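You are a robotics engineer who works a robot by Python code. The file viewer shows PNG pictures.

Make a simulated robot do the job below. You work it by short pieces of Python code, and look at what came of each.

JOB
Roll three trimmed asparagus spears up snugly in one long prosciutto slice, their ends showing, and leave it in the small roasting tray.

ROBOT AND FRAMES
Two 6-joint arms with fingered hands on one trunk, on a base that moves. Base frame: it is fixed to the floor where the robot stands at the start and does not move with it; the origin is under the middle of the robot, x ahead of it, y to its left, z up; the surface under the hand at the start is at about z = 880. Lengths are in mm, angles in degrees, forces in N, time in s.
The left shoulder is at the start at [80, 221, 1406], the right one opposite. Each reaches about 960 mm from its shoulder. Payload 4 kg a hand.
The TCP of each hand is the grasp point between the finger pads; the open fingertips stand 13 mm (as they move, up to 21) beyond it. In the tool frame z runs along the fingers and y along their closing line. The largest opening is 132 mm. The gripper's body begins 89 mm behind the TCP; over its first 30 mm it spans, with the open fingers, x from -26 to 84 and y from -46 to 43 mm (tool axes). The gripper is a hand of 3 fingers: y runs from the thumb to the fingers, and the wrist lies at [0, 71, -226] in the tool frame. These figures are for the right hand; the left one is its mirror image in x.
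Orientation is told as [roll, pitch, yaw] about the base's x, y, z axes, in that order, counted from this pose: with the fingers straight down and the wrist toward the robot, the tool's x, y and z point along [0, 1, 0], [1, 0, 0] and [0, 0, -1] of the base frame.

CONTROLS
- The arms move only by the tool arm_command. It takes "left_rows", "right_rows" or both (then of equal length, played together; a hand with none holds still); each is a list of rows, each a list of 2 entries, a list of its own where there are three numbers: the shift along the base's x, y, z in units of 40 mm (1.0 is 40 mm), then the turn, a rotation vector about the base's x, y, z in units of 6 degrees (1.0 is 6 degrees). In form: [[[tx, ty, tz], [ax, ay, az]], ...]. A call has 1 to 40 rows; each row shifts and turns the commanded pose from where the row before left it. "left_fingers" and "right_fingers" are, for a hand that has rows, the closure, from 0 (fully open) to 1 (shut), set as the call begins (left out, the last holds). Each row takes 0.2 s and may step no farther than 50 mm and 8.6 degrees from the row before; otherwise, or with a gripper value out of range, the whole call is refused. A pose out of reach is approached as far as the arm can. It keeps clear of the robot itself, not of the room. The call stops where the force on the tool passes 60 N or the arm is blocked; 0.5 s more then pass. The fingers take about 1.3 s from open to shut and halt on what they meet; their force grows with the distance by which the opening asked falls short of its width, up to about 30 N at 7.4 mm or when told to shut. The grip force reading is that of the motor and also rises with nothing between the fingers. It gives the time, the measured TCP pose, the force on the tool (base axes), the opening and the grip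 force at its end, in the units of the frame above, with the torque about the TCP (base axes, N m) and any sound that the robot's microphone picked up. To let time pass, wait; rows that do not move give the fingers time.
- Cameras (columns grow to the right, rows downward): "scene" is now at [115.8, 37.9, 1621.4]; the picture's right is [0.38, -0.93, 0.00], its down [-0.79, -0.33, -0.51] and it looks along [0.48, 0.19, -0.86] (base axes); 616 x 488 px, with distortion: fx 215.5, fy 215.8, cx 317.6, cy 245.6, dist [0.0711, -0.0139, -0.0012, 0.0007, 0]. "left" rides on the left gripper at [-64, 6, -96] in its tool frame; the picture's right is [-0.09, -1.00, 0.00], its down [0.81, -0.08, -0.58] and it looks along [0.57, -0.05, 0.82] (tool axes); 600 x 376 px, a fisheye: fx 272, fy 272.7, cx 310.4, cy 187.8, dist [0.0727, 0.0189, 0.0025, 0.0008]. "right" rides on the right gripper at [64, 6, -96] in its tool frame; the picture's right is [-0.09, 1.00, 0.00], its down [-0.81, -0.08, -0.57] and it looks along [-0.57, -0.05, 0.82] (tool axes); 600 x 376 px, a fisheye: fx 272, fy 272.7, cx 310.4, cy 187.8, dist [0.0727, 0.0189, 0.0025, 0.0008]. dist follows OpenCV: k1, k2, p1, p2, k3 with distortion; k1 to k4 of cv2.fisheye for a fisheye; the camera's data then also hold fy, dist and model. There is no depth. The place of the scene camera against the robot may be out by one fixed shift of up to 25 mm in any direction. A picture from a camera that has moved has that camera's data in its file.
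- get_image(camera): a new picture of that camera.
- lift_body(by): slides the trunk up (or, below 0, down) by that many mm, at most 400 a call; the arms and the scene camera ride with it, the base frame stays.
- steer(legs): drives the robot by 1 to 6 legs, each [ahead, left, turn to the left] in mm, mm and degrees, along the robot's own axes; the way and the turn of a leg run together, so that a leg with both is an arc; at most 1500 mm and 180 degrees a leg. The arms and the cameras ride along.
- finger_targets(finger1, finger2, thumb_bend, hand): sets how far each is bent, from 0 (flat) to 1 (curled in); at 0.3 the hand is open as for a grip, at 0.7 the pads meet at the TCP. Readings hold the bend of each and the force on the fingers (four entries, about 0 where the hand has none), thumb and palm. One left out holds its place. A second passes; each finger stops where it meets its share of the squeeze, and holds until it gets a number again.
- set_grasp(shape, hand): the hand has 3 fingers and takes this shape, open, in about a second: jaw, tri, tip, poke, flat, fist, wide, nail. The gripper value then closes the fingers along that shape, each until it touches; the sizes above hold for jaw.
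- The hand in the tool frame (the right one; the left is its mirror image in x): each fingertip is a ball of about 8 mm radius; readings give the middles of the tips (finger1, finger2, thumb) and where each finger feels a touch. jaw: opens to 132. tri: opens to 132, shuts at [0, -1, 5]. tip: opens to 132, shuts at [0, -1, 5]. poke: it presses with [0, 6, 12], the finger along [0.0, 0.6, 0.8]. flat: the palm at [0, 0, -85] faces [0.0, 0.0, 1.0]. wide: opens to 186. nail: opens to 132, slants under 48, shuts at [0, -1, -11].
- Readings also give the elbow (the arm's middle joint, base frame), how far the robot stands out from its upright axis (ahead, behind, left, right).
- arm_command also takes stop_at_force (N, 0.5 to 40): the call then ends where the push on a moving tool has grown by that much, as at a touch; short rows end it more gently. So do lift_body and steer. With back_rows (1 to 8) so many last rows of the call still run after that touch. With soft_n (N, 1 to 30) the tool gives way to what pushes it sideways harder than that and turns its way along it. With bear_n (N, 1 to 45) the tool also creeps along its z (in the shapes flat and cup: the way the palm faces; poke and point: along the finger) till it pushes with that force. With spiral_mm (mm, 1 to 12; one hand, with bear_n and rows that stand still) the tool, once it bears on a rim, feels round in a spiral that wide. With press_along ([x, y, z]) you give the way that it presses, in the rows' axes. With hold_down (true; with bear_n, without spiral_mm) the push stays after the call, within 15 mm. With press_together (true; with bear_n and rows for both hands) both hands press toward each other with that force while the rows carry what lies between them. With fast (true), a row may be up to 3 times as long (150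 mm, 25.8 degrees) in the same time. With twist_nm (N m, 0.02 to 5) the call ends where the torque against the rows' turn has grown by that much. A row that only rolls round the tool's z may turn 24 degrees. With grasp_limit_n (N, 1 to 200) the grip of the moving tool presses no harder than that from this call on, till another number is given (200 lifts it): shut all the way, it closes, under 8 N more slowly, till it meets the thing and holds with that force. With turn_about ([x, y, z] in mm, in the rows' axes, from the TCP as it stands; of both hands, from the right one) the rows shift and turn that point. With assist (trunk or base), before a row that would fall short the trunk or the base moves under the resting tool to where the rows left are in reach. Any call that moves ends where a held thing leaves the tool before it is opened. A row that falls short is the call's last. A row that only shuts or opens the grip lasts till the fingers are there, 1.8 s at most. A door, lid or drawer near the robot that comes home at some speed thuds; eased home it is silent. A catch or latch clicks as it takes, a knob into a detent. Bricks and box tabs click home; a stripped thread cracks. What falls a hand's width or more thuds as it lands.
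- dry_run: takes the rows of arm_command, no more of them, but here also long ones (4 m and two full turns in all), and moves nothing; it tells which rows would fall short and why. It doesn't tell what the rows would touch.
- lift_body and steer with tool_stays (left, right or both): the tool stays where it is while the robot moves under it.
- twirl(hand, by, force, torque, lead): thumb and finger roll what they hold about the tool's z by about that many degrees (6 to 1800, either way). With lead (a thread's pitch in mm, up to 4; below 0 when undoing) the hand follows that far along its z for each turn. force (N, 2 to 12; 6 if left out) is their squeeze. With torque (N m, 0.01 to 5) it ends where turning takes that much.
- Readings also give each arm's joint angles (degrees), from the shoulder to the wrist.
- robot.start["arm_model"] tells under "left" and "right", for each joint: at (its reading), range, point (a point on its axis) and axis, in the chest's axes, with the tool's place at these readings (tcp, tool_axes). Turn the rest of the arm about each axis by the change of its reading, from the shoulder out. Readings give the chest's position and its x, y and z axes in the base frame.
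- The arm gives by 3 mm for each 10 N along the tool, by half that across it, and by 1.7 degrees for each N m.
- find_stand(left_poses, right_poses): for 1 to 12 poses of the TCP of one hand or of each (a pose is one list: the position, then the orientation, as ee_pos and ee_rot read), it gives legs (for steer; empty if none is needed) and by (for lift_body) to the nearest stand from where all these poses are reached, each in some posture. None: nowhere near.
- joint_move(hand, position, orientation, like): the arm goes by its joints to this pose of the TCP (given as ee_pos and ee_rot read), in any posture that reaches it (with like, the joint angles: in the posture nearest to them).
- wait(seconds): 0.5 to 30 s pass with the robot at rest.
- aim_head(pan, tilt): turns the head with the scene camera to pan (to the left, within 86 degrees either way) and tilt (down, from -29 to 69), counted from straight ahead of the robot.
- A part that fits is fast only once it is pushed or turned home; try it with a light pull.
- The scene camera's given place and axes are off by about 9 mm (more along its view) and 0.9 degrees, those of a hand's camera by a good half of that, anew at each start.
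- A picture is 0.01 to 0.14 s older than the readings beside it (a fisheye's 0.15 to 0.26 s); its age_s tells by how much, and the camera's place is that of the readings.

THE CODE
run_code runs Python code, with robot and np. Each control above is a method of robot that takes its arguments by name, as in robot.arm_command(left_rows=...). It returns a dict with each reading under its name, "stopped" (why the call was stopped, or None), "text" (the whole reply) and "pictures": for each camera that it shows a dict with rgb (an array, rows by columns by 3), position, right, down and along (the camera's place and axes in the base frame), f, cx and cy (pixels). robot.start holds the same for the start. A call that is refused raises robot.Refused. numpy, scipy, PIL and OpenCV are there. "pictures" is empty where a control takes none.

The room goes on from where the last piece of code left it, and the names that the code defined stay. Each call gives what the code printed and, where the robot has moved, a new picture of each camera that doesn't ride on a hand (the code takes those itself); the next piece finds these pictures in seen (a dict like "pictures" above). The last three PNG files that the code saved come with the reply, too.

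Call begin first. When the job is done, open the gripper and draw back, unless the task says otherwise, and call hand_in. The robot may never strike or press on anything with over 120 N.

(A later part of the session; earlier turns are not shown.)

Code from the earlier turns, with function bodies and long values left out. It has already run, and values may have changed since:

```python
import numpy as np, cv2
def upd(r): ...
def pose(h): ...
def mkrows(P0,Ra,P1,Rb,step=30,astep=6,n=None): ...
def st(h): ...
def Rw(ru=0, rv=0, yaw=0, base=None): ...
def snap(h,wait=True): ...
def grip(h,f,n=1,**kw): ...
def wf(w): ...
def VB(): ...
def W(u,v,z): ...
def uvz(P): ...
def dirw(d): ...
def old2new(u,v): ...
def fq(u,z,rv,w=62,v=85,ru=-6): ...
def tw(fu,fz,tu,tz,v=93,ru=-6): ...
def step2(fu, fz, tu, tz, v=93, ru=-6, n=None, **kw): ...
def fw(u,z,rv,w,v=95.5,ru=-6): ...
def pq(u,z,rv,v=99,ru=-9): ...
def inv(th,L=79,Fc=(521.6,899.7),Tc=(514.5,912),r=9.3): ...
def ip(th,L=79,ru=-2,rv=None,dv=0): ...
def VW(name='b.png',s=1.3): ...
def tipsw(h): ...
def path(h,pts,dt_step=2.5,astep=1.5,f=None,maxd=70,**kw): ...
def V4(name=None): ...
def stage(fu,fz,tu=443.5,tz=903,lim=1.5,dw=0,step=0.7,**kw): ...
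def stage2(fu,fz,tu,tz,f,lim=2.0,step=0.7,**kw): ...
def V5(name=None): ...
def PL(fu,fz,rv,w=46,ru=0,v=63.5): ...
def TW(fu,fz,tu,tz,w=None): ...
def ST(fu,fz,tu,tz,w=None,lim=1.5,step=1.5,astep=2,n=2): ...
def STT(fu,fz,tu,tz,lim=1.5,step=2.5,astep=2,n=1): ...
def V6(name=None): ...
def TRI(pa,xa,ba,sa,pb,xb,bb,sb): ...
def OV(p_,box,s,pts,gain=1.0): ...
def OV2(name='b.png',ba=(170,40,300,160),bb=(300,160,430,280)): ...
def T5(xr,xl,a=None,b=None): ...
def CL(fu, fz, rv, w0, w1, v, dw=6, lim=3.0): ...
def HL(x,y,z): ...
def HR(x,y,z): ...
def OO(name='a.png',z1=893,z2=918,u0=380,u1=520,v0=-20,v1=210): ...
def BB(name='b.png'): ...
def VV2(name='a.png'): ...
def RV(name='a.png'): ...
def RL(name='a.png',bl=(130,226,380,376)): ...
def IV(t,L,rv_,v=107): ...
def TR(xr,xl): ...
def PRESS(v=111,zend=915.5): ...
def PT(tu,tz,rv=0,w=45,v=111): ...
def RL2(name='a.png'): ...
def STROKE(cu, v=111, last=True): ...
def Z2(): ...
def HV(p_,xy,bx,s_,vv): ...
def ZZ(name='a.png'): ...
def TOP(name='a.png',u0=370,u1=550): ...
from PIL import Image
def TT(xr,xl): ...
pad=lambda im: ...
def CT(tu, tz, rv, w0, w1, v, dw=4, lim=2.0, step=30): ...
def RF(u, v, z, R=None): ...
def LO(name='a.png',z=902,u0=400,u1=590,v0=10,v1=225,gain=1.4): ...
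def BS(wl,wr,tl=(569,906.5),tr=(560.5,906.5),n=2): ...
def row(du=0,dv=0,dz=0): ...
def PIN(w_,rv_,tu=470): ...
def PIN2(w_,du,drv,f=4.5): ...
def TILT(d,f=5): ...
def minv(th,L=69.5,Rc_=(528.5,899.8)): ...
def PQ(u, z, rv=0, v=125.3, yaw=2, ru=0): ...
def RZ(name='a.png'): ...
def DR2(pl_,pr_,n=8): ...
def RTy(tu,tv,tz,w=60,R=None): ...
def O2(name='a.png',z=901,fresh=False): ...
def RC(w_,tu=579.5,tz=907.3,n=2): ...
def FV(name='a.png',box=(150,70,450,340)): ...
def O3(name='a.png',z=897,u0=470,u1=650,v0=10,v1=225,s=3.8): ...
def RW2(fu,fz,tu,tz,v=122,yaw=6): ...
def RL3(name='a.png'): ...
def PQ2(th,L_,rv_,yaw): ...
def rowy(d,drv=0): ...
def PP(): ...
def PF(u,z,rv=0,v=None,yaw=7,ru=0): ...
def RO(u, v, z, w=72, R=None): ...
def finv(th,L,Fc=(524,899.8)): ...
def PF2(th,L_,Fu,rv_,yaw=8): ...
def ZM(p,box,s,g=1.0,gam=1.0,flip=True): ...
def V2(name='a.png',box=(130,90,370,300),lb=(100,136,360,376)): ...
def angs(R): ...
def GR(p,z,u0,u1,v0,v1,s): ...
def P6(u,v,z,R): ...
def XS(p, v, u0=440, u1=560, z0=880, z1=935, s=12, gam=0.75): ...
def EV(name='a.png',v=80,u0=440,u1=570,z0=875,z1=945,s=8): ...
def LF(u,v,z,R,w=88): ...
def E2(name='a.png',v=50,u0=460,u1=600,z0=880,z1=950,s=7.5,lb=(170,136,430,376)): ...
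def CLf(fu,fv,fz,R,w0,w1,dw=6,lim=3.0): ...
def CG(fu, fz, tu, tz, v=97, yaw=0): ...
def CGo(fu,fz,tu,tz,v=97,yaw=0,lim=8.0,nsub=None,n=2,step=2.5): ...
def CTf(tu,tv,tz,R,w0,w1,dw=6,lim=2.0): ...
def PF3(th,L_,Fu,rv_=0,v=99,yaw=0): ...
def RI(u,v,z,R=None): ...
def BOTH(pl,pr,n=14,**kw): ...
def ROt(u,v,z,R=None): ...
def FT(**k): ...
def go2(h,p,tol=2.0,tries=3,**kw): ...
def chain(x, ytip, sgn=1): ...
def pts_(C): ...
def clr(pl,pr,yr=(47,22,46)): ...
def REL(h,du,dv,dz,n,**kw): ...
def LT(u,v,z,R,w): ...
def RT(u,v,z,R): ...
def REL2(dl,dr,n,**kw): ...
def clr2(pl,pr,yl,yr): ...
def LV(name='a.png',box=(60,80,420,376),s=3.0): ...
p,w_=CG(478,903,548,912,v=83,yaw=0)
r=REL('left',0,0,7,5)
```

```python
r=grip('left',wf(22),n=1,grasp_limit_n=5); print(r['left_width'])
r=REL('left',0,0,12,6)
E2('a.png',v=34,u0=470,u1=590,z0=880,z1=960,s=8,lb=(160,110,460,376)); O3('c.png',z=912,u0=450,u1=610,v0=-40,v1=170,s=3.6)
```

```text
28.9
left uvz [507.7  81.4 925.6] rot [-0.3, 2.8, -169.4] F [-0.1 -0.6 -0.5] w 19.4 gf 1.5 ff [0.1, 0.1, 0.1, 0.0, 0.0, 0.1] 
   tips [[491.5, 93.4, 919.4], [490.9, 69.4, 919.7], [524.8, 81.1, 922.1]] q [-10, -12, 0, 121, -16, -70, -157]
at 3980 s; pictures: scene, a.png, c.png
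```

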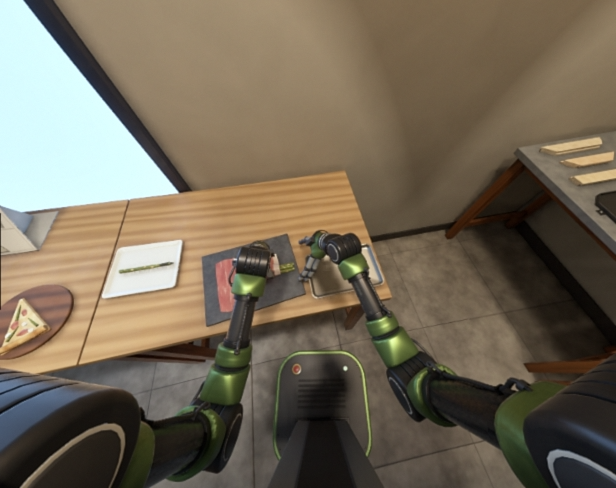

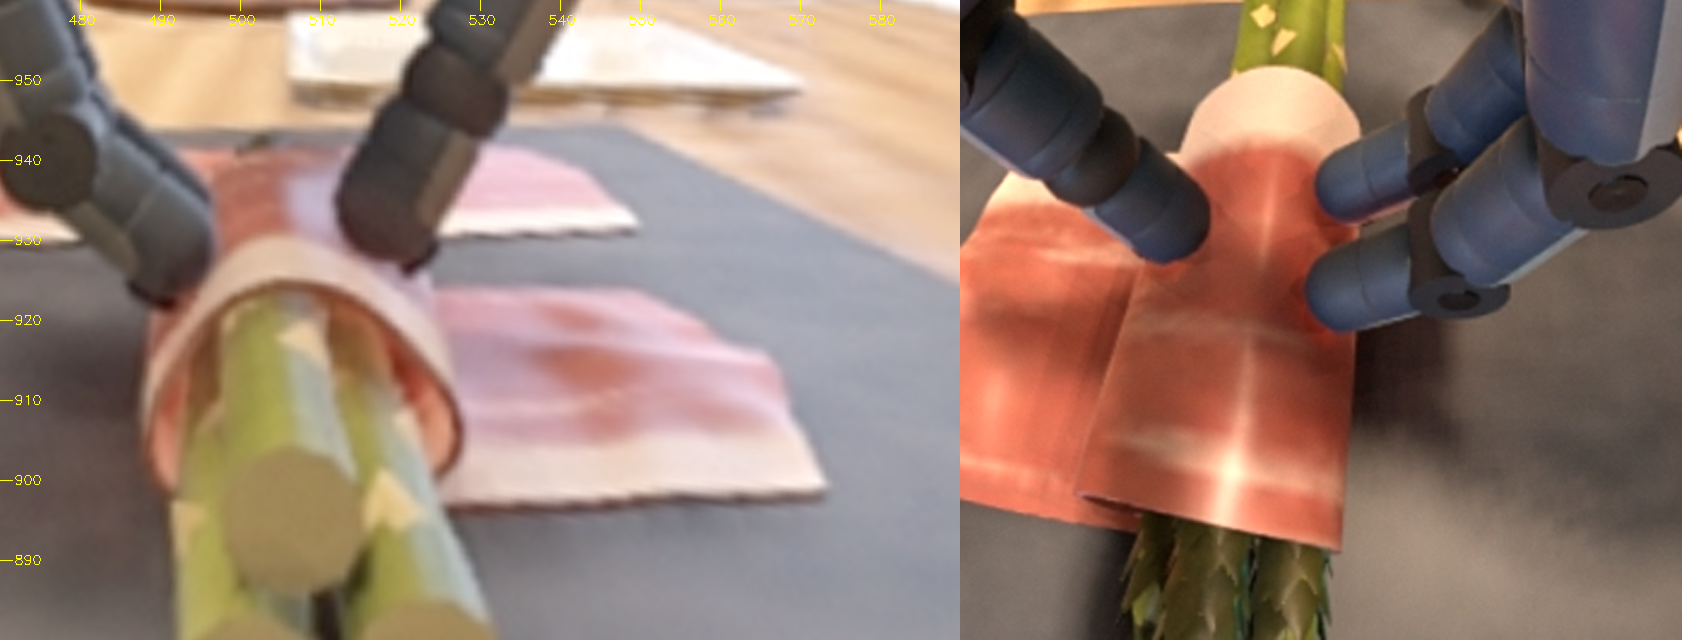

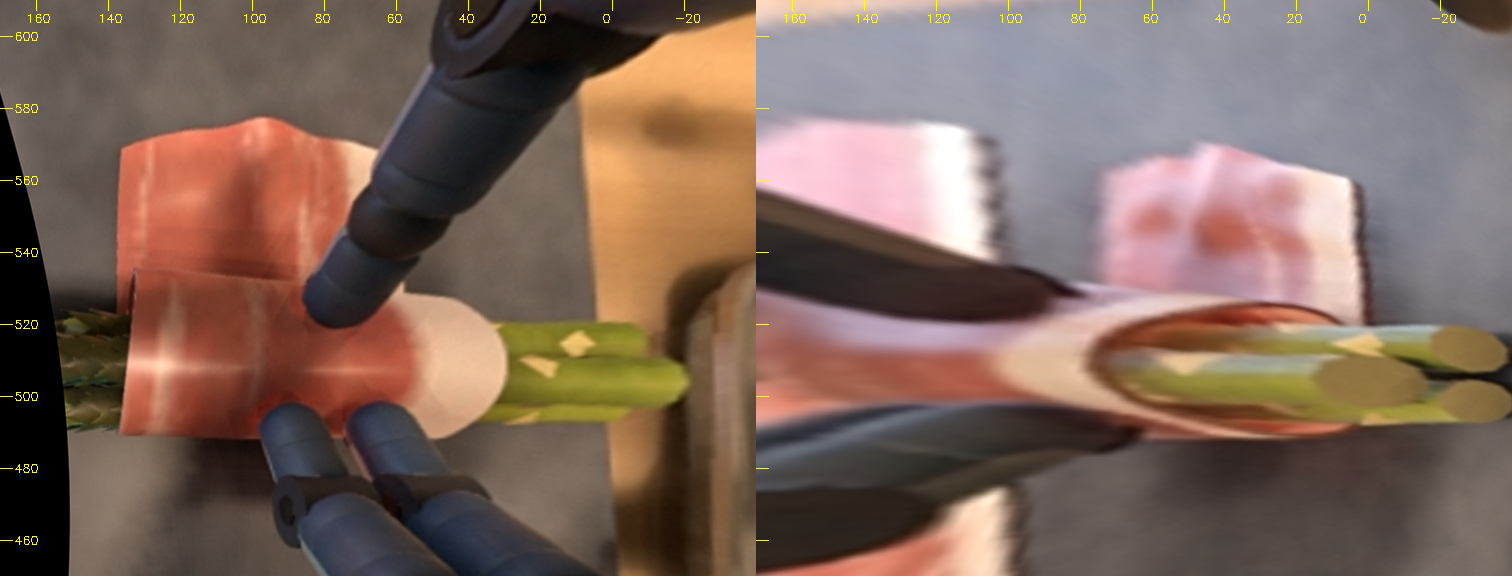

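```python
r=grip('left',wf(53),n=3,grasp_limit_n=8)
r=REL('left',0,0,10,3)
def DOWNP(fu,fz,tu,tz,v,yaw=0,hi=30):
    p,w_=CG(fu,fz+hi,tu,tz+hi,v=v,yaw=yaw)
    r=path('left',[p],dt_step=3,astep=2); r=grip('left',wf(w_),n=2,grasp_limit_n=8)
    p,w_=CG(fu,fz,tu,tz,v=v,yaw=yaw)
    r=path('left',[p],dt_step=2,stop_at_force=2.5); print(r['stopped'])
DOWNP(478,903,548,912,108)
E2('a.png',v=34,u0=470,u1=590,z0=880,z1=960,s=8,lb=(160,110,460,376))
CGo(480.5,902,541,912,v=108,yaw=0,lim=3,step=1.5,nsub=1,n=3)
CGo(482,902,535,908.5,v=108,yaw=0,lim=3,step=1.5,nsub=1,n=3)
CGo(484,902,530,905,v=108,yaw=0,lim=2.5,step=1.5,nsub=1,n=3)
E2('b.png',v=34,u0=470,u1=590,z0=880,z1=960,s=8,lb=(160,110,460,376)); st('left')
```

```text
left uvz [506.4  80.8 937. ] rot [-0.3, 2.8, -169.4] F [-0.2  0.1 -0.7] w 52.6 gf 0.2 ff [0.0, 0.0, 0.1, 0.1, 0.0, 0.0] 
   tips [[471.6, 92.7, 929.9], [472.8, 68.9, 929.5], [543.2, 81.1, 934.2]] q [-10, -11, 0, 123, -16, -72, -158] 
left uvz [512.9 108.7 940.5] rot [-0.1, 6.5, -169.5] F [ 0.6  0.4 -0.5] w 52.6 gf 0.1 ff [0.0, 0.1, 0.0, 0.0, 0.0, 0.0] 
   tips [[478.6, 120.6, 931.1], [479.9, 96.8, 930.9], [549.8, 108.9, 940.1]] q [-6, -14, 0, 125, -14, -66, -162] 
left uvz [513.1 106.8 912.4] rot [0.3, 6.7, -169.4] F [0.1 0.4 0.2] w 52.6 gf 0.1 ff [0.1, 0.1, 0.0, 0.1, 0.1, 0.0] 
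   tips [[478.8, 118.7, 902.8], [480.1, 94.9, 902.7], [549.9, 107.1, 912.1]] q [-5, -15, 0, 121, -15, -61, -160] 
None
F [479.4 108.  903. ] T [539.1 107.7 912.5] w 44.0 [0.0, 0.1, 0.0, 0.0, 0.0, 0.1] [0.1, -0.3, -0.8]
F [483.4 108.  901.8] T [534.7 107.7 908.4] w 33.9 [0.0, 0.0, 0.0, 0.1, 0.0, 0.0] [-0.2, -0.3, 0.5]
F [484.5 107.7 902.6] T [531.7 108.2 907.2] w 32.8 [0.0, 0.0, 0.0, 0.1, 0.0, 0.0] [-1.2, -0.3, 1.1]
left uvz [507.6 107.8 908.3] rot [0.1, 2.8, -169.5] F [ 0.3 -0.1  0.6] w 32.7 gf 3.3 ff [0.0, 0.0, 0.0, 0.0, 0.0, 0.0] 
   tips [[485.0, 120.2, 903.2], [484.2, 95.0, 902.1], [531.8, 108.1, 907.2]] q [-5, -14, 0, 120, -13, -65, -161]
at 3996 s; pictures: scene, a.png, b.png
```

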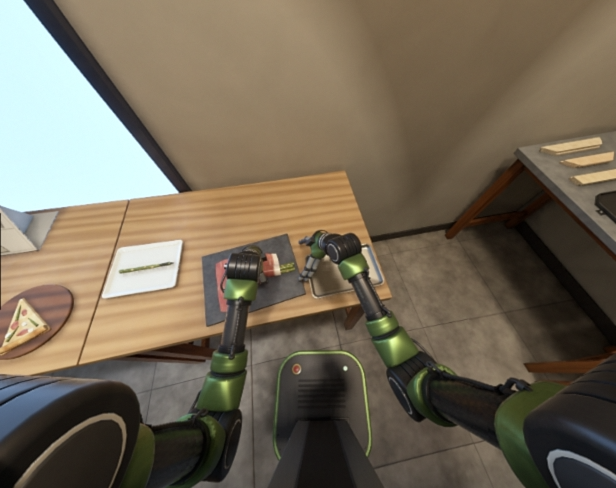

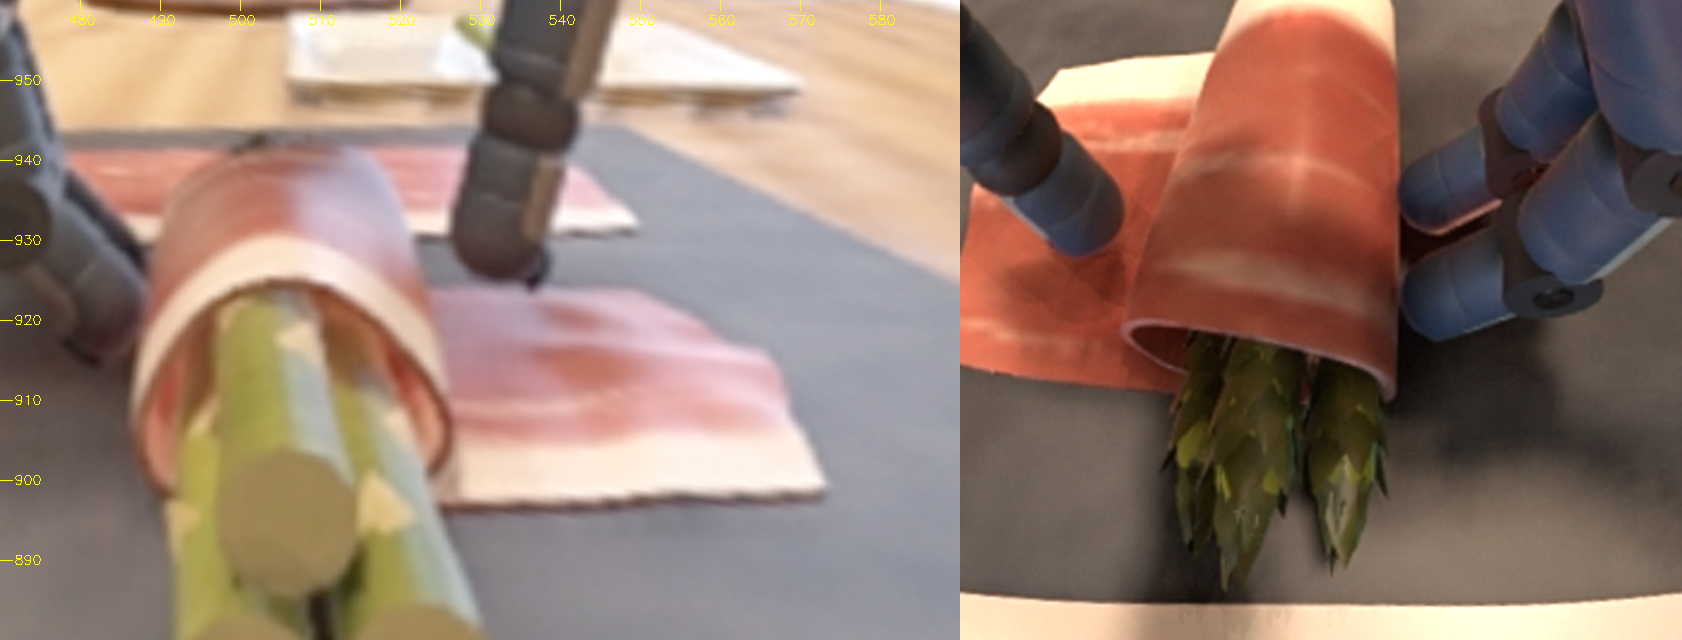

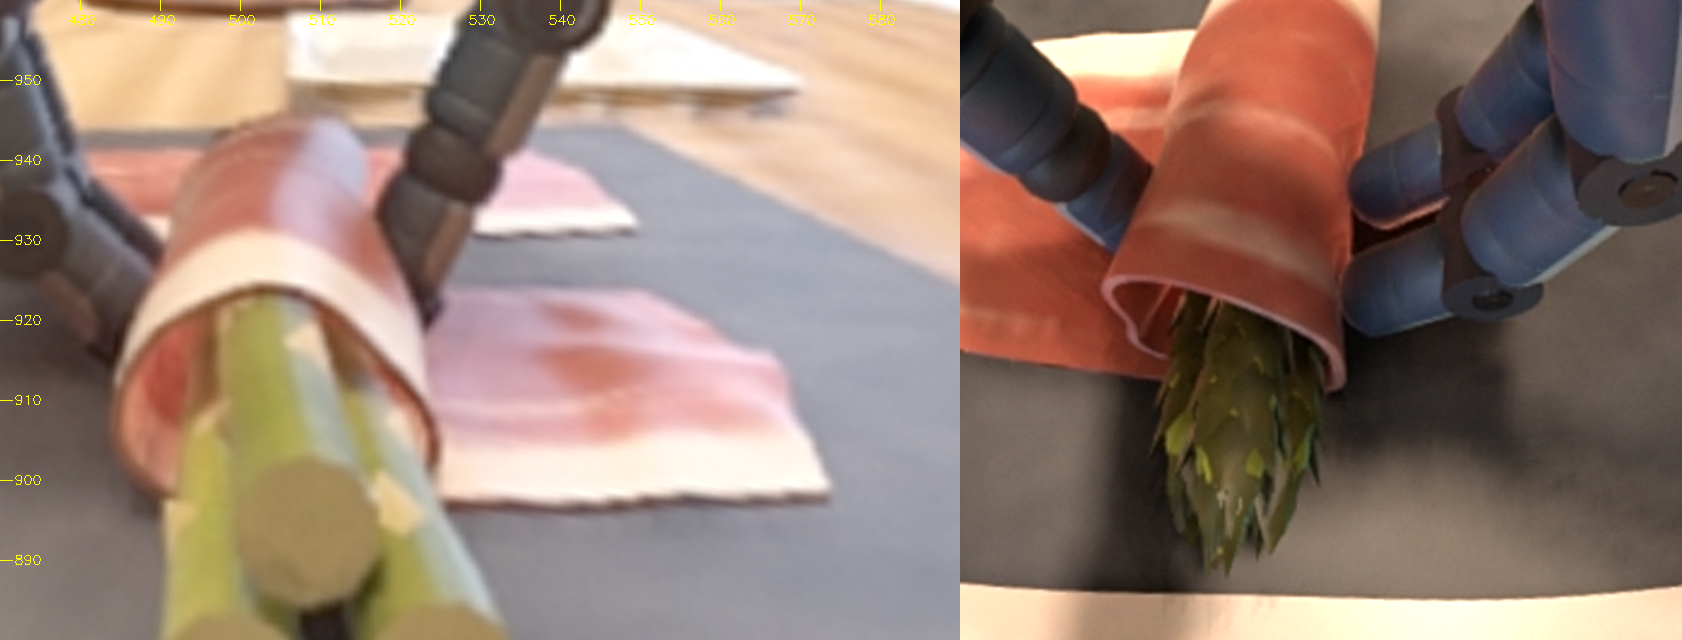

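```python
import datetime, inspect
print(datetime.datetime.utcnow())
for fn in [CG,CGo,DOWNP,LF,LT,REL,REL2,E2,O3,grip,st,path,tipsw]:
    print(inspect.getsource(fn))
st('left'); st('right')
E2('a.png')
```

```text
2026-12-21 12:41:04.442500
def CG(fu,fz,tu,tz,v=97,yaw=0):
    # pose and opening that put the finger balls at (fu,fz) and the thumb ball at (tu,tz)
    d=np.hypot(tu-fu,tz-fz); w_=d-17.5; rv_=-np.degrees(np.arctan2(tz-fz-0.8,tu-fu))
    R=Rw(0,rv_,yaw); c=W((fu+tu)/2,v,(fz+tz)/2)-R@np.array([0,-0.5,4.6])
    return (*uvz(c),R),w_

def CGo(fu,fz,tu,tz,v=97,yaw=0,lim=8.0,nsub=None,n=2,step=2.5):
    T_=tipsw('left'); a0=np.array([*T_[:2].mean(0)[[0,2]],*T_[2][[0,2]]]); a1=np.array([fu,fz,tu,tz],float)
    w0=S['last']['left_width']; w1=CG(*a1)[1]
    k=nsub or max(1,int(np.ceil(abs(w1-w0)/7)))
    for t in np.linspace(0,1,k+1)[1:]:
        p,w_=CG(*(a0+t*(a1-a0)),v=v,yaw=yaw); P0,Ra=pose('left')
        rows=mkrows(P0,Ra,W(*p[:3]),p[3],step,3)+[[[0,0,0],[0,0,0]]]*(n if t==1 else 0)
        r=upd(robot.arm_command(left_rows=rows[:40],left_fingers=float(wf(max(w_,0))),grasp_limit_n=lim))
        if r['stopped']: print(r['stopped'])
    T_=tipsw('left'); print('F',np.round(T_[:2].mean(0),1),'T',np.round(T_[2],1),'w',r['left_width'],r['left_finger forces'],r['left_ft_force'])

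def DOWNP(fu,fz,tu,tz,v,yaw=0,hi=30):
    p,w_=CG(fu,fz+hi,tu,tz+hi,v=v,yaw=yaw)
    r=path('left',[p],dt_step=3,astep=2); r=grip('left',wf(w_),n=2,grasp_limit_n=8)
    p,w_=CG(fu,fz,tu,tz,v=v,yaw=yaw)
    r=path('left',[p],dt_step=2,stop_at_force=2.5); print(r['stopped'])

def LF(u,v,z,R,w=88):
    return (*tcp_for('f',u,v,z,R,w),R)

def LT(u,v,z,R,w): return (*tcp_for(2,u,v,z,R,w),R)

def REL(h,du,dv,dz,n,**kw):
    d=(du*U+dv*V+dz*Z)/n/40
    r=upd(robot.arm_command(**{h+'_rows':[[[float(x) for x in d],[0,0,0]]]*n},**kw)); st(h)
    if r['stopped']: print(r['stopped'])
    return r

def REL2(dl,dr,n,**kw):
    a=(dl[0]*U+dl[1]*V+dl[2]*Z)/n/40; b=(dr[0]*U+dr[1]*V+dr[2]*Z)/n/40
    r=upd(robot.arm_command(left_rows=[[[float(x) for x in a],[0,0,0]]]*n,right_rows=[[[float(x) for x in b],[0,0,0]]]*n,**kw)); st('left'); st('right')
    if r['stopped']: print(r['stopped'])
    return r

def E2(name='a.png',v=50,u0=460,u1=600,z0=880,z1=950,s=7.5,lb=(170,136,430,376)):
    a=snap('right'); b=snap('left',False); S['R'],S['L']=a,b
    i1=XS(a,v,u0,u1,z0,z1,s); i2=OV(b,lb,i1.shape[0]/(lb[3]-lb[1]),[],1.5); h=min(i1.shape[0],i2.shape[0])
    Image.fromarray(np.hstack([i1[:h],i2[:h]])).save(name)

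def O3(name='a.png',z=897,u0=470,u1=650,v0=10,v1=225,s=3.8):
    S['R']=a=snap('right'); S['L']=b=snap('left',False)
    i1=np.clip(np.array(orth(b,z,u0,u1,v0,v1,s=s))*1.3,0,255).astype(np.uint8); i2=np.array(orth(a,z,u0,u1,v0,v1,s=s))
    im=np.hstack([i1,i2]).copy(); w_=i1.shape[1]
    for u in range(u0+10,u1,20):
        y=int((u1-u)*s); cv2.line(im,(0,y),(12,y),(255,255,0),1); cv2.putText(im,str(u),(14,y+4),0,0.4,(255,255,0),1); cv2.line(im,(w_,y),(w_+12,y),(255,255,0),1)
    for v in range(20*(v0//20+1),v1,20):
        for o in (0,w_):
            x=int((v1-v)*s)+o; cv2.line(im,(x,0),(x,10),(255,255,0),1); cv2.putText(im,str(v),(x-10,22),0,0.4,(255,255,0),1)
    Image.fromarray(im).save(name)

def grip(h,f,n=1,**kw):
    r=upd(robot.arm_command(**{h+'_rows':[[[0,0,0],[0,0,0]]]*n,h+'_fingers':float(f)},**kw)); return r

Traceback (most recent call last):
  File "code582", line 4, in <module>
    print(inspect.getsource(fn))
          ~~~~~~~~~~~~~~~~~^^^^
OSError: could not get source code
at 3996 s; pictures: none, as the robot has not moved
```

```python
st('left'); st('right')
E2('a.png',v=34,u0=460,u1=600)
O3('b.png',z=905,u0=460,u1=620,v0=-30,v1=200,s=3.4)
print(tipsw('left'))
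```

```text
left uvz [507.6 107.8 908.3] rot [0.1, 2.8, -169.5] F [ 0.3 -0.1  0.6] w 32.7 gf 3.3 ff [0.0, 0.0, 0.0, 0.0, 0.0, 0.0] 
   tips [[485.0, 120.2, 903.2], [484.2, 95.0, 902.1], [531.8, 108.1, 907.2]] q [-5, -14, 0, 120, -13, -65, -161] 
right uvz [511.2 -47.1 933.8] rot [-32.9, 0.3, -177.3] F [ 0.5  0.  -0.3] w 134.1 gf 0.0 ff [0.1, 0.0, 0.0, 0.1, 0.0, 0.0] 
   tips [[436.5, -44.1, 921.9], [440.1, -24.0, 935.6], [585.2, -54.7, 930.9]] q [-25, 0, 0, 106, 12, -56, -150] 
[[485.04797749 120.24594347 903.06921623]
 [484.20063811  95.04406199 901.97049612]
 [531.80790922 108.14892896 907.07933154]]
at 3997 s; pictures: scene, a.png, b.png
```

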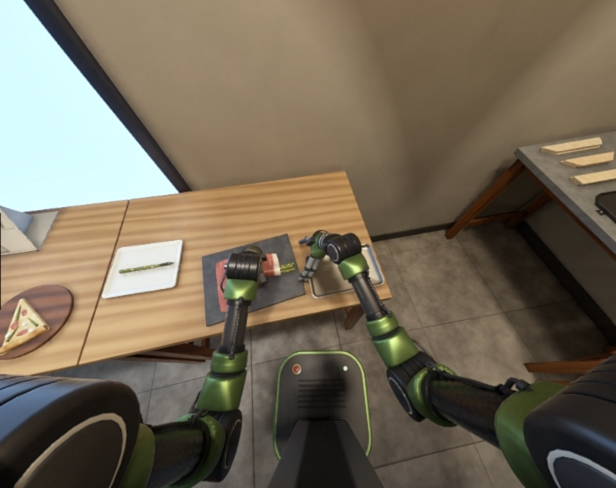

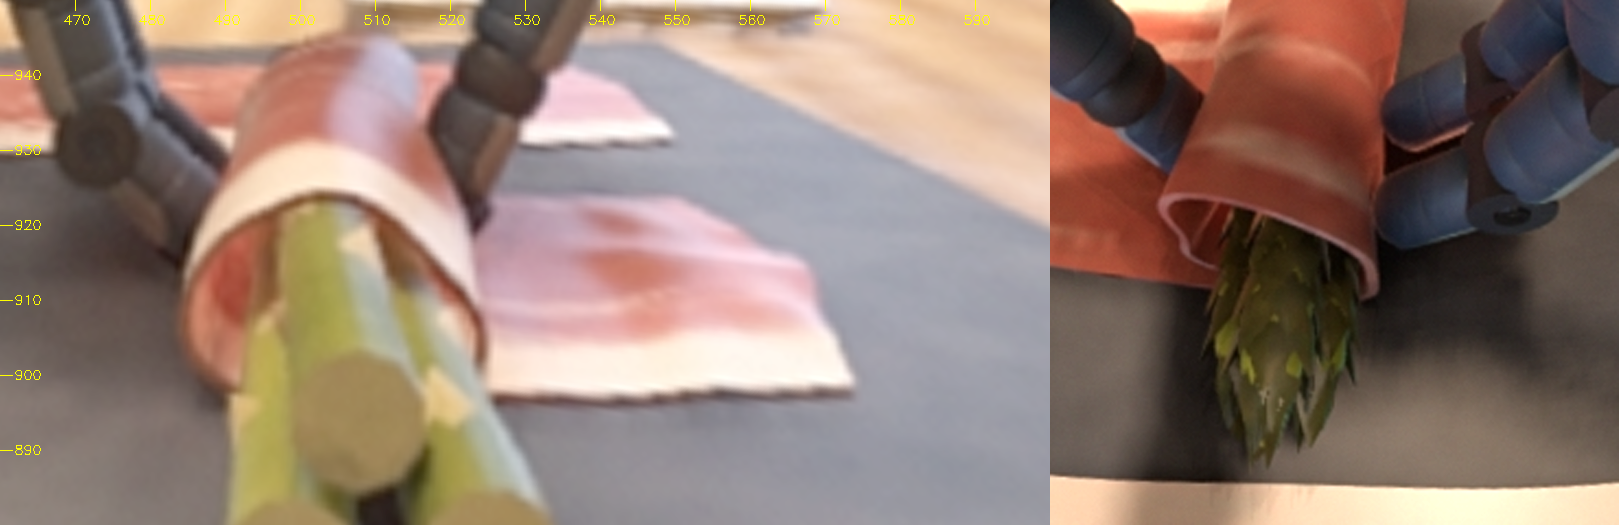

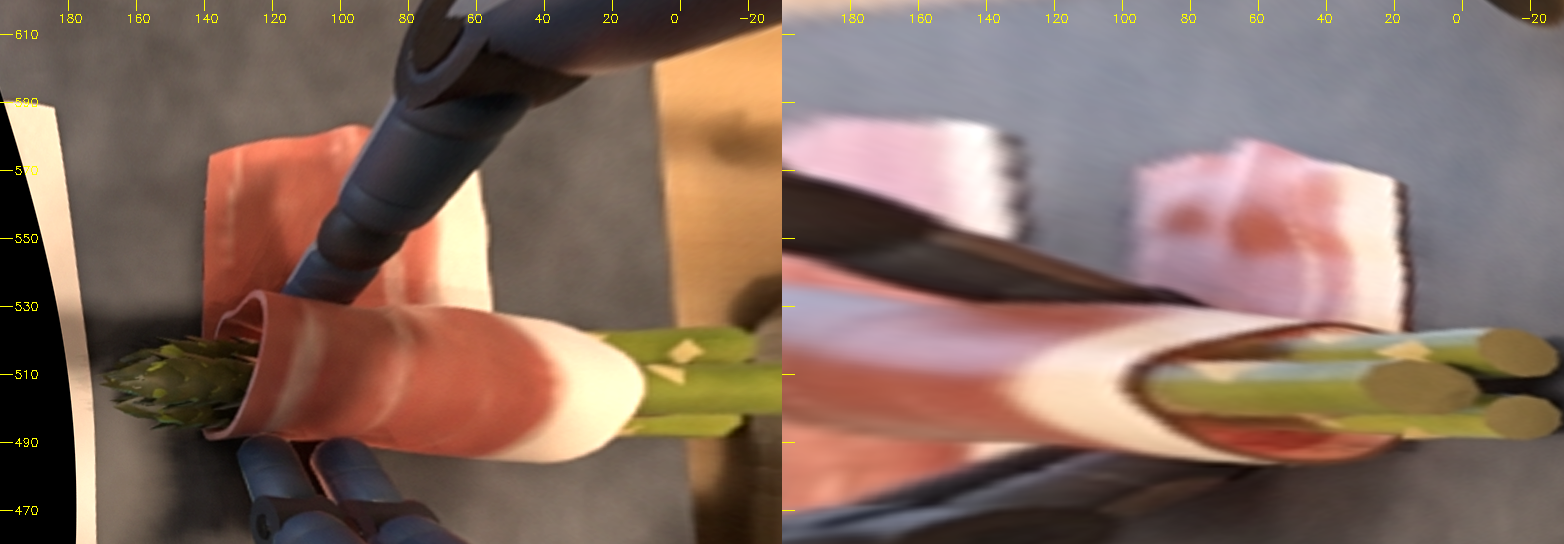

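```python
CGo(484.6,903.2,531.3,904.3,v=108,lim=2.5,step=1.5)
E2('a.png',v=34,u0=460,u1=600)
```

```text
F [483.6 108.9 901.6] T [529.8 109.1 902.5] w 30.9 [0.0, 0.0, 0.1, 0.0, 0.0, 0.1] [0.4, -0.3, 1.6]
at 3999 s; pictures: scene, a.png
```

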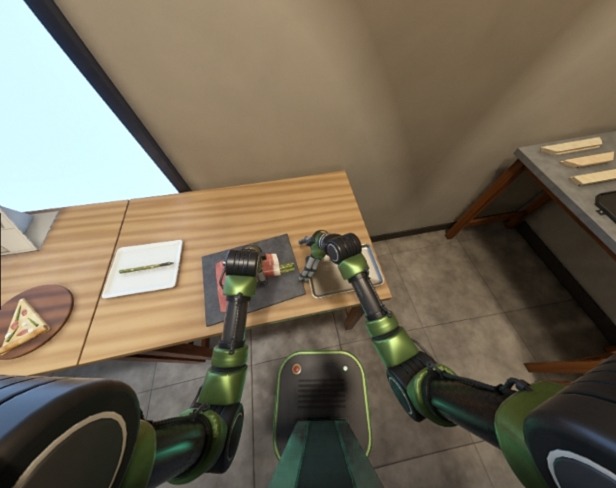

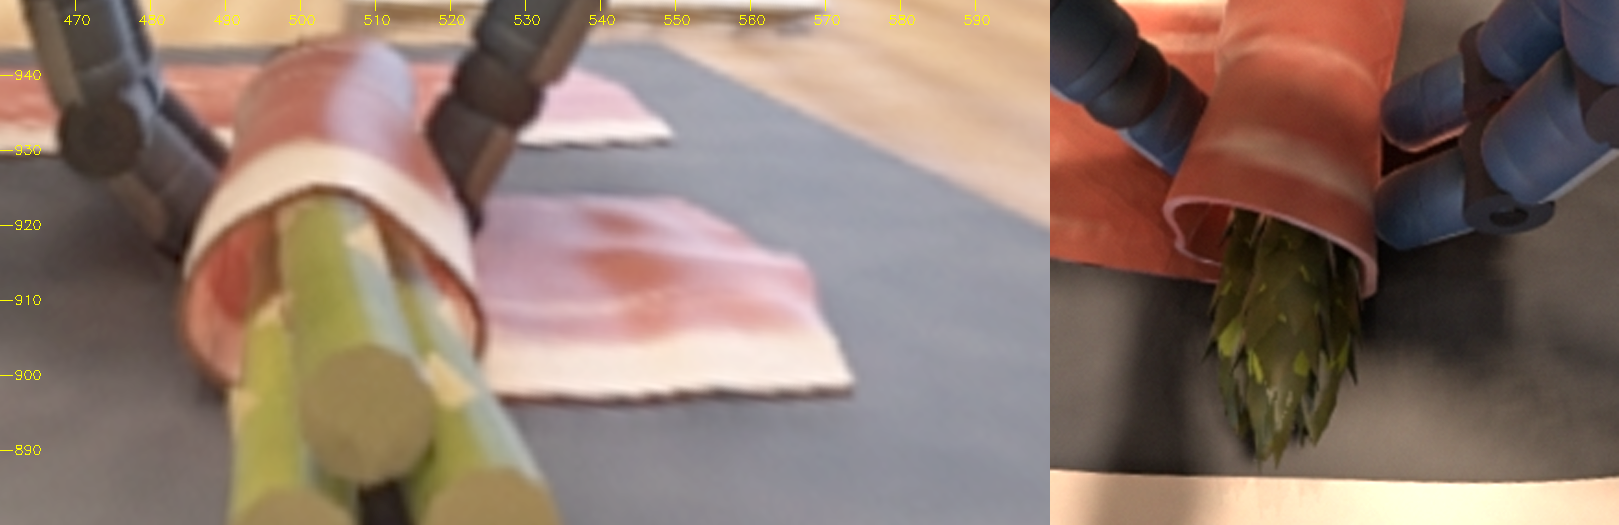

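```python
CGo(484.2,903.4,536,905.5,v=108,lim=2.5,step=1.5)
CGo(484.2,903.4,543,909,v=108,lim=2.5,step=1.5)
E2('a.png',v=34,u0=460,u1=600)
```

```text
F [483.7 108.4 903.6] T [535.3 108.6 906.2] w 34.8 [0.1, 0.0, 0.0, 0.1, 0.0, 0.0] [-0.4, 0.5, -0.3]
F [483.8 107.4 903.4] T [542.8 107.4 909.5] w 41.8 [0.1, 0.0, 0.1, 0.1, 0.0, 0.1] [-0.4, 0.2, 0.3]
at 4003 s; pictures: scene, a.png
```

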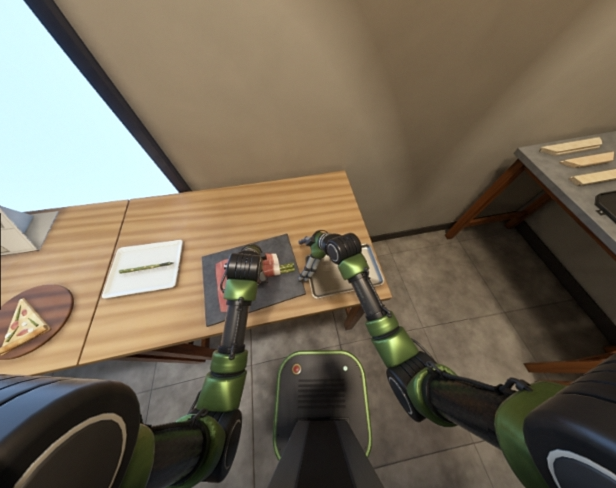

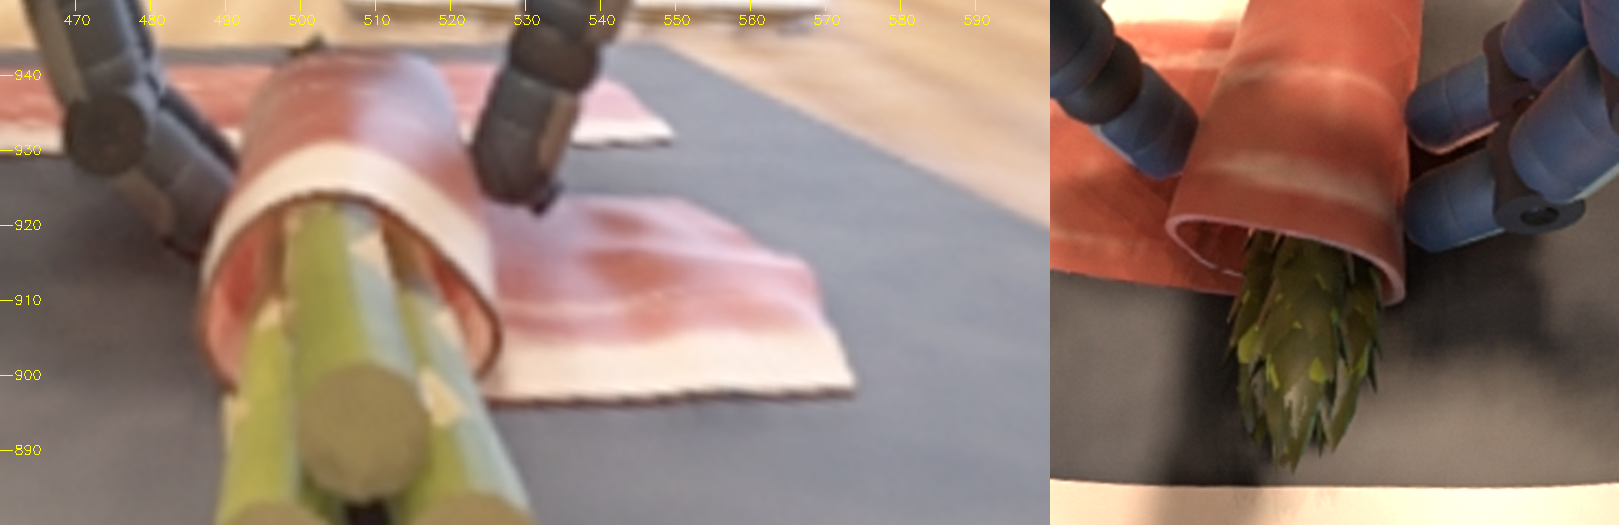

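```python
CGo(476,905,549,909,v=108,lim=8,step=1.5)
r=REL('left',0,0,40,8)
Rh=Rw(-28,0,1)
P0,Ra=pose('left')
rows=mkrows(P0,Ra,W(510,195,945),Rh,6,3)
print(robot.dry_run(left_rows=rows)['text'][:400])
r=path('left',[(510,150,948,Rw(-14,0,1)),(510,200,945,Rh)],dt_step=6,astep=3); r=grip('left',0,n=3); st('left')
a=snap('left',False); print(np.round(uvz(np.array(a['position'])),1))
Image.fromarray(a['rgb']).resize((1200,752)).save('a.png')
```

```text
F [476.3 107.7 903.9] T [549.1 107.6 908.6] w 55.7 [0.1, 0.0, 0.1, 0.1, 0.0, 0.0] [-0.1, 0.2, 0.4]
left uvz [511.1 109.4 951. ] rot [-0.2, 2.9, -169.5] F [-1.5  0.6  0.2] w 55.7 gf 0.1 ff [0.0, 0.0, 0.1, 0.1, 0.0, 0.1] 
   tips [[475.4, 121.1, 943.6], [475.4, 97.0, 943.9], [548.2, 108.9, 948.5]] q [-5, -12, 0, 125, -12, -73, -163] 
left hand would fall short: row 7, 8, 9, 10, 11, 12, 13, 14, 15 (row 7: joint 6 at its end (1 is at the shoulder); short by 8.0 mm and 2.0 degrees; another posture of the arm reaches the last pose; with assist the robot looks for a place from which the rows are in reach)
left fingertips at the last pose, as now bent (base frame): [[403.0, 350.0, 936.0], [407.0, 329.0, 948.0], [477.0, 354.0, 943.0]
left uvz [511.1 141.  949.8] rot [12.1, 0.0, -168.2] F [0.  0.1 0.2] w 55.7 gf 0.0 ff [0.1, 0.1, 0.0, 0.0, 0.1, 0.0] 
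   tips [[474.9, 150.4, 941.9], [475.4, 126.9, 947.3], [548.2, 140.4, 945.6]] q [11, -12, 0, 126, 8, -72, -172] 
left uvz [511.2 141.  949.8] rot [12.1, 0.0, -168.2] F [-0.3  0.1  0.4] w 131.8 gf 0.2 ff [0.0, 0.0, 0.0, 0.0, 0.0, 0.0] 
   tips [[436.0, 149.5, 941.7], [437.5, 126.4, 946.9], [586.3, 142.0, 945.8]] q [11, -12, 0, 126, 8, -72, -172] 
[ 501.3  227.2 1033.5]
at 4010 s; pictures: scene, a.png
```

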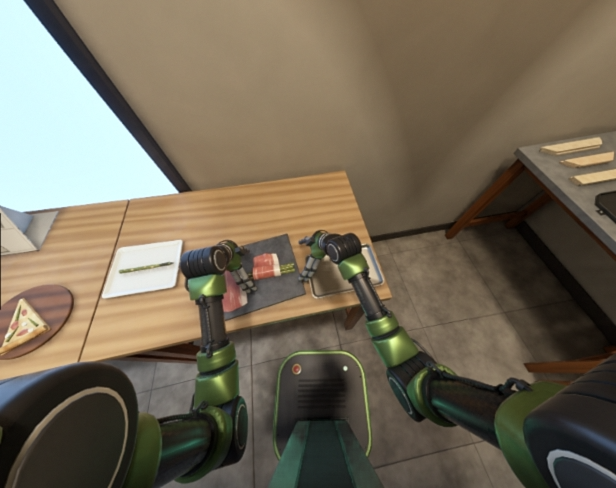

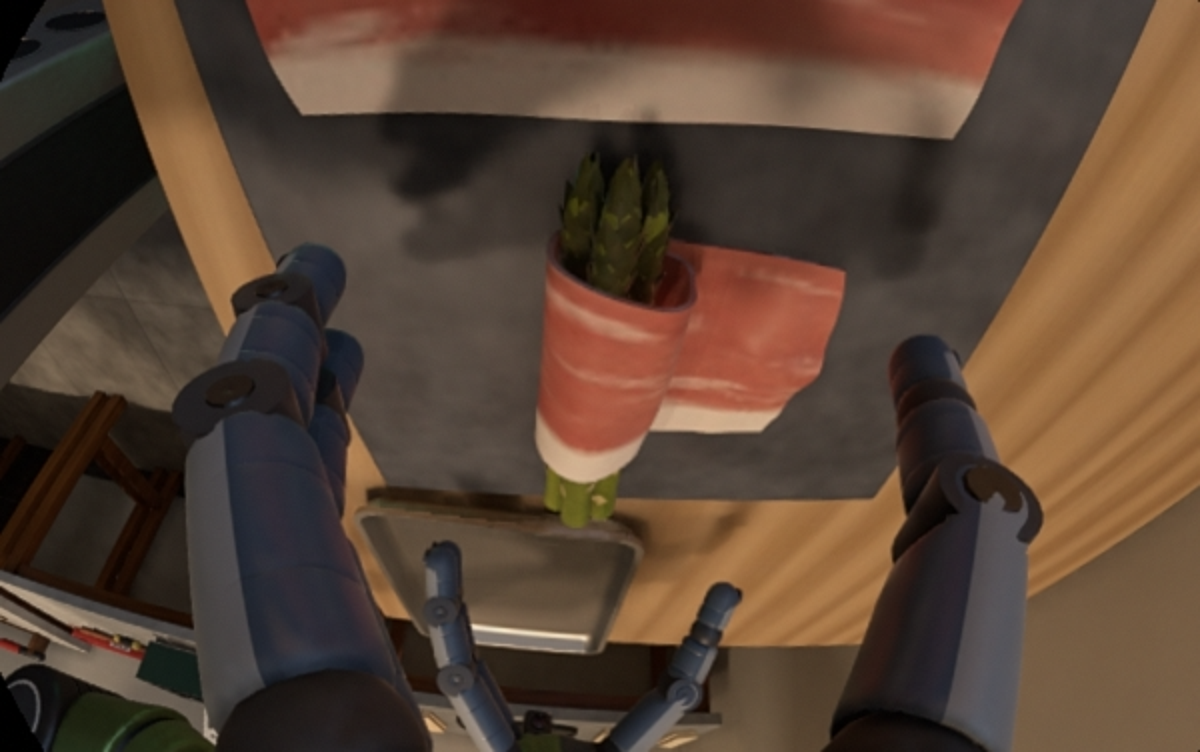

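```python
b=snap('left',False); a=snap('right')
i1=XS(a,35,475,550,882,935,10); i2=XS(b,137,475,550,882,935,10,gam=0.6)
Image.fromarray(np.hstack([i1,i2])).save('a.png')
O3('b.png',z=893,u0=470,u1=610,v0=-30,v1=190,s=3.4)
```

```text
at 4011 s; pictures: scene, a.png, b.png
```

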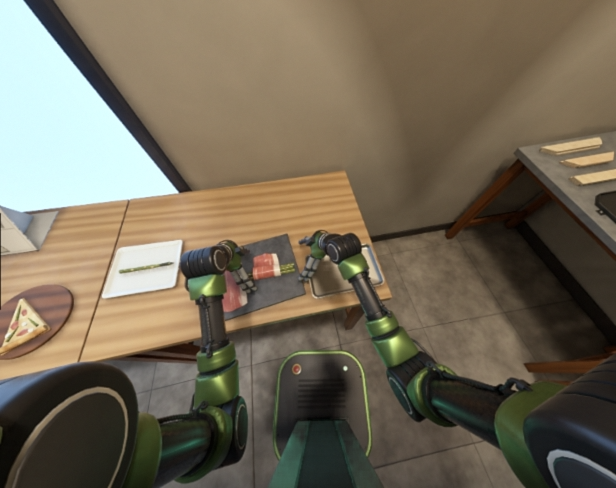

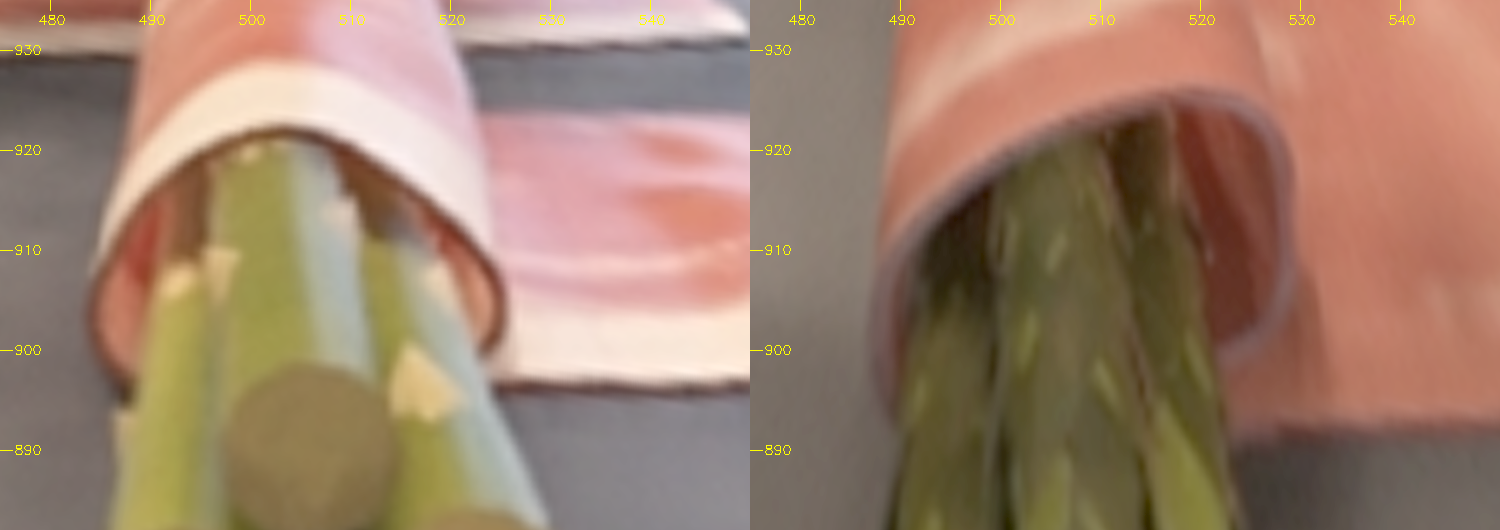

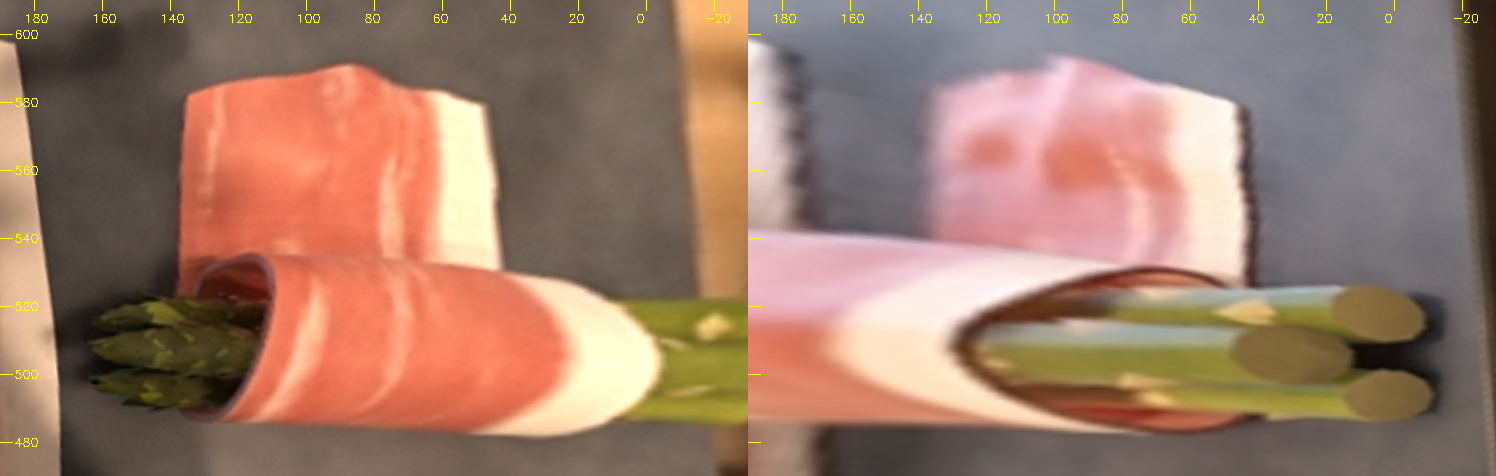

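```python
r=path('left',[(510,90,960,Rw(0,0,1))],dt_step=6,astep=3)
r=upd(robot.set_grasp(shape='nail',hand='left')); print(r['text'][:1500])
ims=[]
for f in (0.6,0.72,0.8,0.88):
    r=grip('left',f,n=2); st('left')
    ims.append(XS(snap('right'),90,465,555,935,1000,5))
Image.fromarray(np.vstack([np.hstack(ims[:2]),np.hstack(ims[2:])])).save('a.png')
```

```text
left uvz [509.   89.6 959.3] rot [0.0, 0.2, -168.6] F [ 1.4  0.2 -1.1] w 131.8 gf 0.1 ff [0.0, 0.1, 0.0, 0.1, 0.1, 0.1] 
   tips [[433.9, 100.1, 953.2], [435.3, 76.4, 953.5], [584.1, 91.0, 955.6]] q [-8, -9, 0, 125, -14, -78, -161] 
clock: 4013.9
left_ee_pos: [457.5, 246.1, 959.3]
left_ee_rot: [0.0, 0.2, -168.6]
left_ft_force: [-0.4, 0.8, -0.2]
left_torque: [0.01, 0.02, -0.01]
left_width: 131.8
left_finger_force: 0.1
left_shape: nail
left_bend: [0.3, 0.3, 0.3]
left_finger forces: [0.0, 0.0, 0.0, 0.0, 0.0, 0.1]
left_fingertips: [[-11.7, 75.0, 5.8], [12.0, 74.0, 5.5], [-0.2, -75.1, 4.0]]
left_joint angles: [-7.7, -8.8, 0.0, 125.0, -13.9, -78.2, -160.5]
left_elbow: [67.9, 287.1, 1068.1]
right_ee_pos: [484.7, 112.0, 933.8]
right_ee_rot: [-32.9, 0.3, -177.2]
right_ft_force: [0.1, -1.4, 0.2]
right_torque: [-0.05, 0.01, 0.0]
right_width: 134.1
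right_finger_force: 0.1
right_shape: fingers
right_bend: [0.3, 0.3, 0.31]
right_finger forces: [0.0, 0.0, 0.1, 0.0, 0.1, 0.0]
right_fingertips: [[12.3, 74.4, 5.8], [-12.3, 73.5, 5.4], [-0.3, -74.4, 4.1]]
right_joint angles: [-24.6, -0.2, 0.0, 105.6, 12.0, -56.3, -150.1]
right_elbow: [103.2, -144.7, 1068.5]
trunk travel left (down, up): [-697.0, 143.0]
robot x, y, heading: [-2.2, 66.1, -2.1]
stands out: [571.0, 290.0, 302.0, 315.0]
chest position: [0.7, 65.0, 1445.4]
chest axes: [[0.9993, -0.0367, -0.0016], [0.0367, 0.9993, -0.0003], [0.0016, 0.0002, 1.0]]
head pan, tilt: [-0.1, 60.0]
left uvz [508.9  89.6 959.3] rot [0.0, 0.2, -168.6] F [-0.5  0.1  0.3] w 53.1 gf 0.0 ff [0.0, 0.0, 0.0, 0.0, 0.0, 0.0] 
   tips [[474.9, 101.2, 966.2], [474.7, 77.0, 966.2], [544.5, 89.2, 967.5]] q [-8, -9, 0, 125, -14, -78, -160] 
left uvz [508.9  89.6 959.3] rot [0.0, 0.2, -168.6] F [0.4 0.1 0.8] w 36.9 gf 0.0 ff [0.0, 0.1, 0.0, 0.0, 0.2, 0.1] 
   tips [[483.3, 100.5, 970.7], [482.1, 77.5, 970.0], [535.8, 90.0, 971.1]] q [-8, -9, 0, 125, -14, -78, -160] 
left uvz [508.9  89.5 959.3] rot [0.0, 0.2, -168.6] F [ 0.   0.  -0.9] w 27.9 gf 0.1 ff [0.0, 0.0, 0.0, 0.0, 0.1, 0.0] 
   tips [[488.4, 101.0, 969.5], [487.3, 76.6, 970.1], [532.6, 89.9, 971.4]] q [-8, -9, 0, 125, -14, -78, -160] 
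left uvz [508.9  89.5 959.3] rot [0.0, 0.2, -168.6] F [ 0.1  0.2 -0.9] w 15.3 gf 0.0 ff [0.0, 0.0, 0.1, 0.1, 0.0, 0.0] 
   tips [[492.1, 101.4, 969.7], [493.4, 76.8, 970.3], [525.3, 90.1, 971.7]] q [-8, -9, 0, 125, -14, -78, -160]
at 4022 s; pictures: scene, a.png
```

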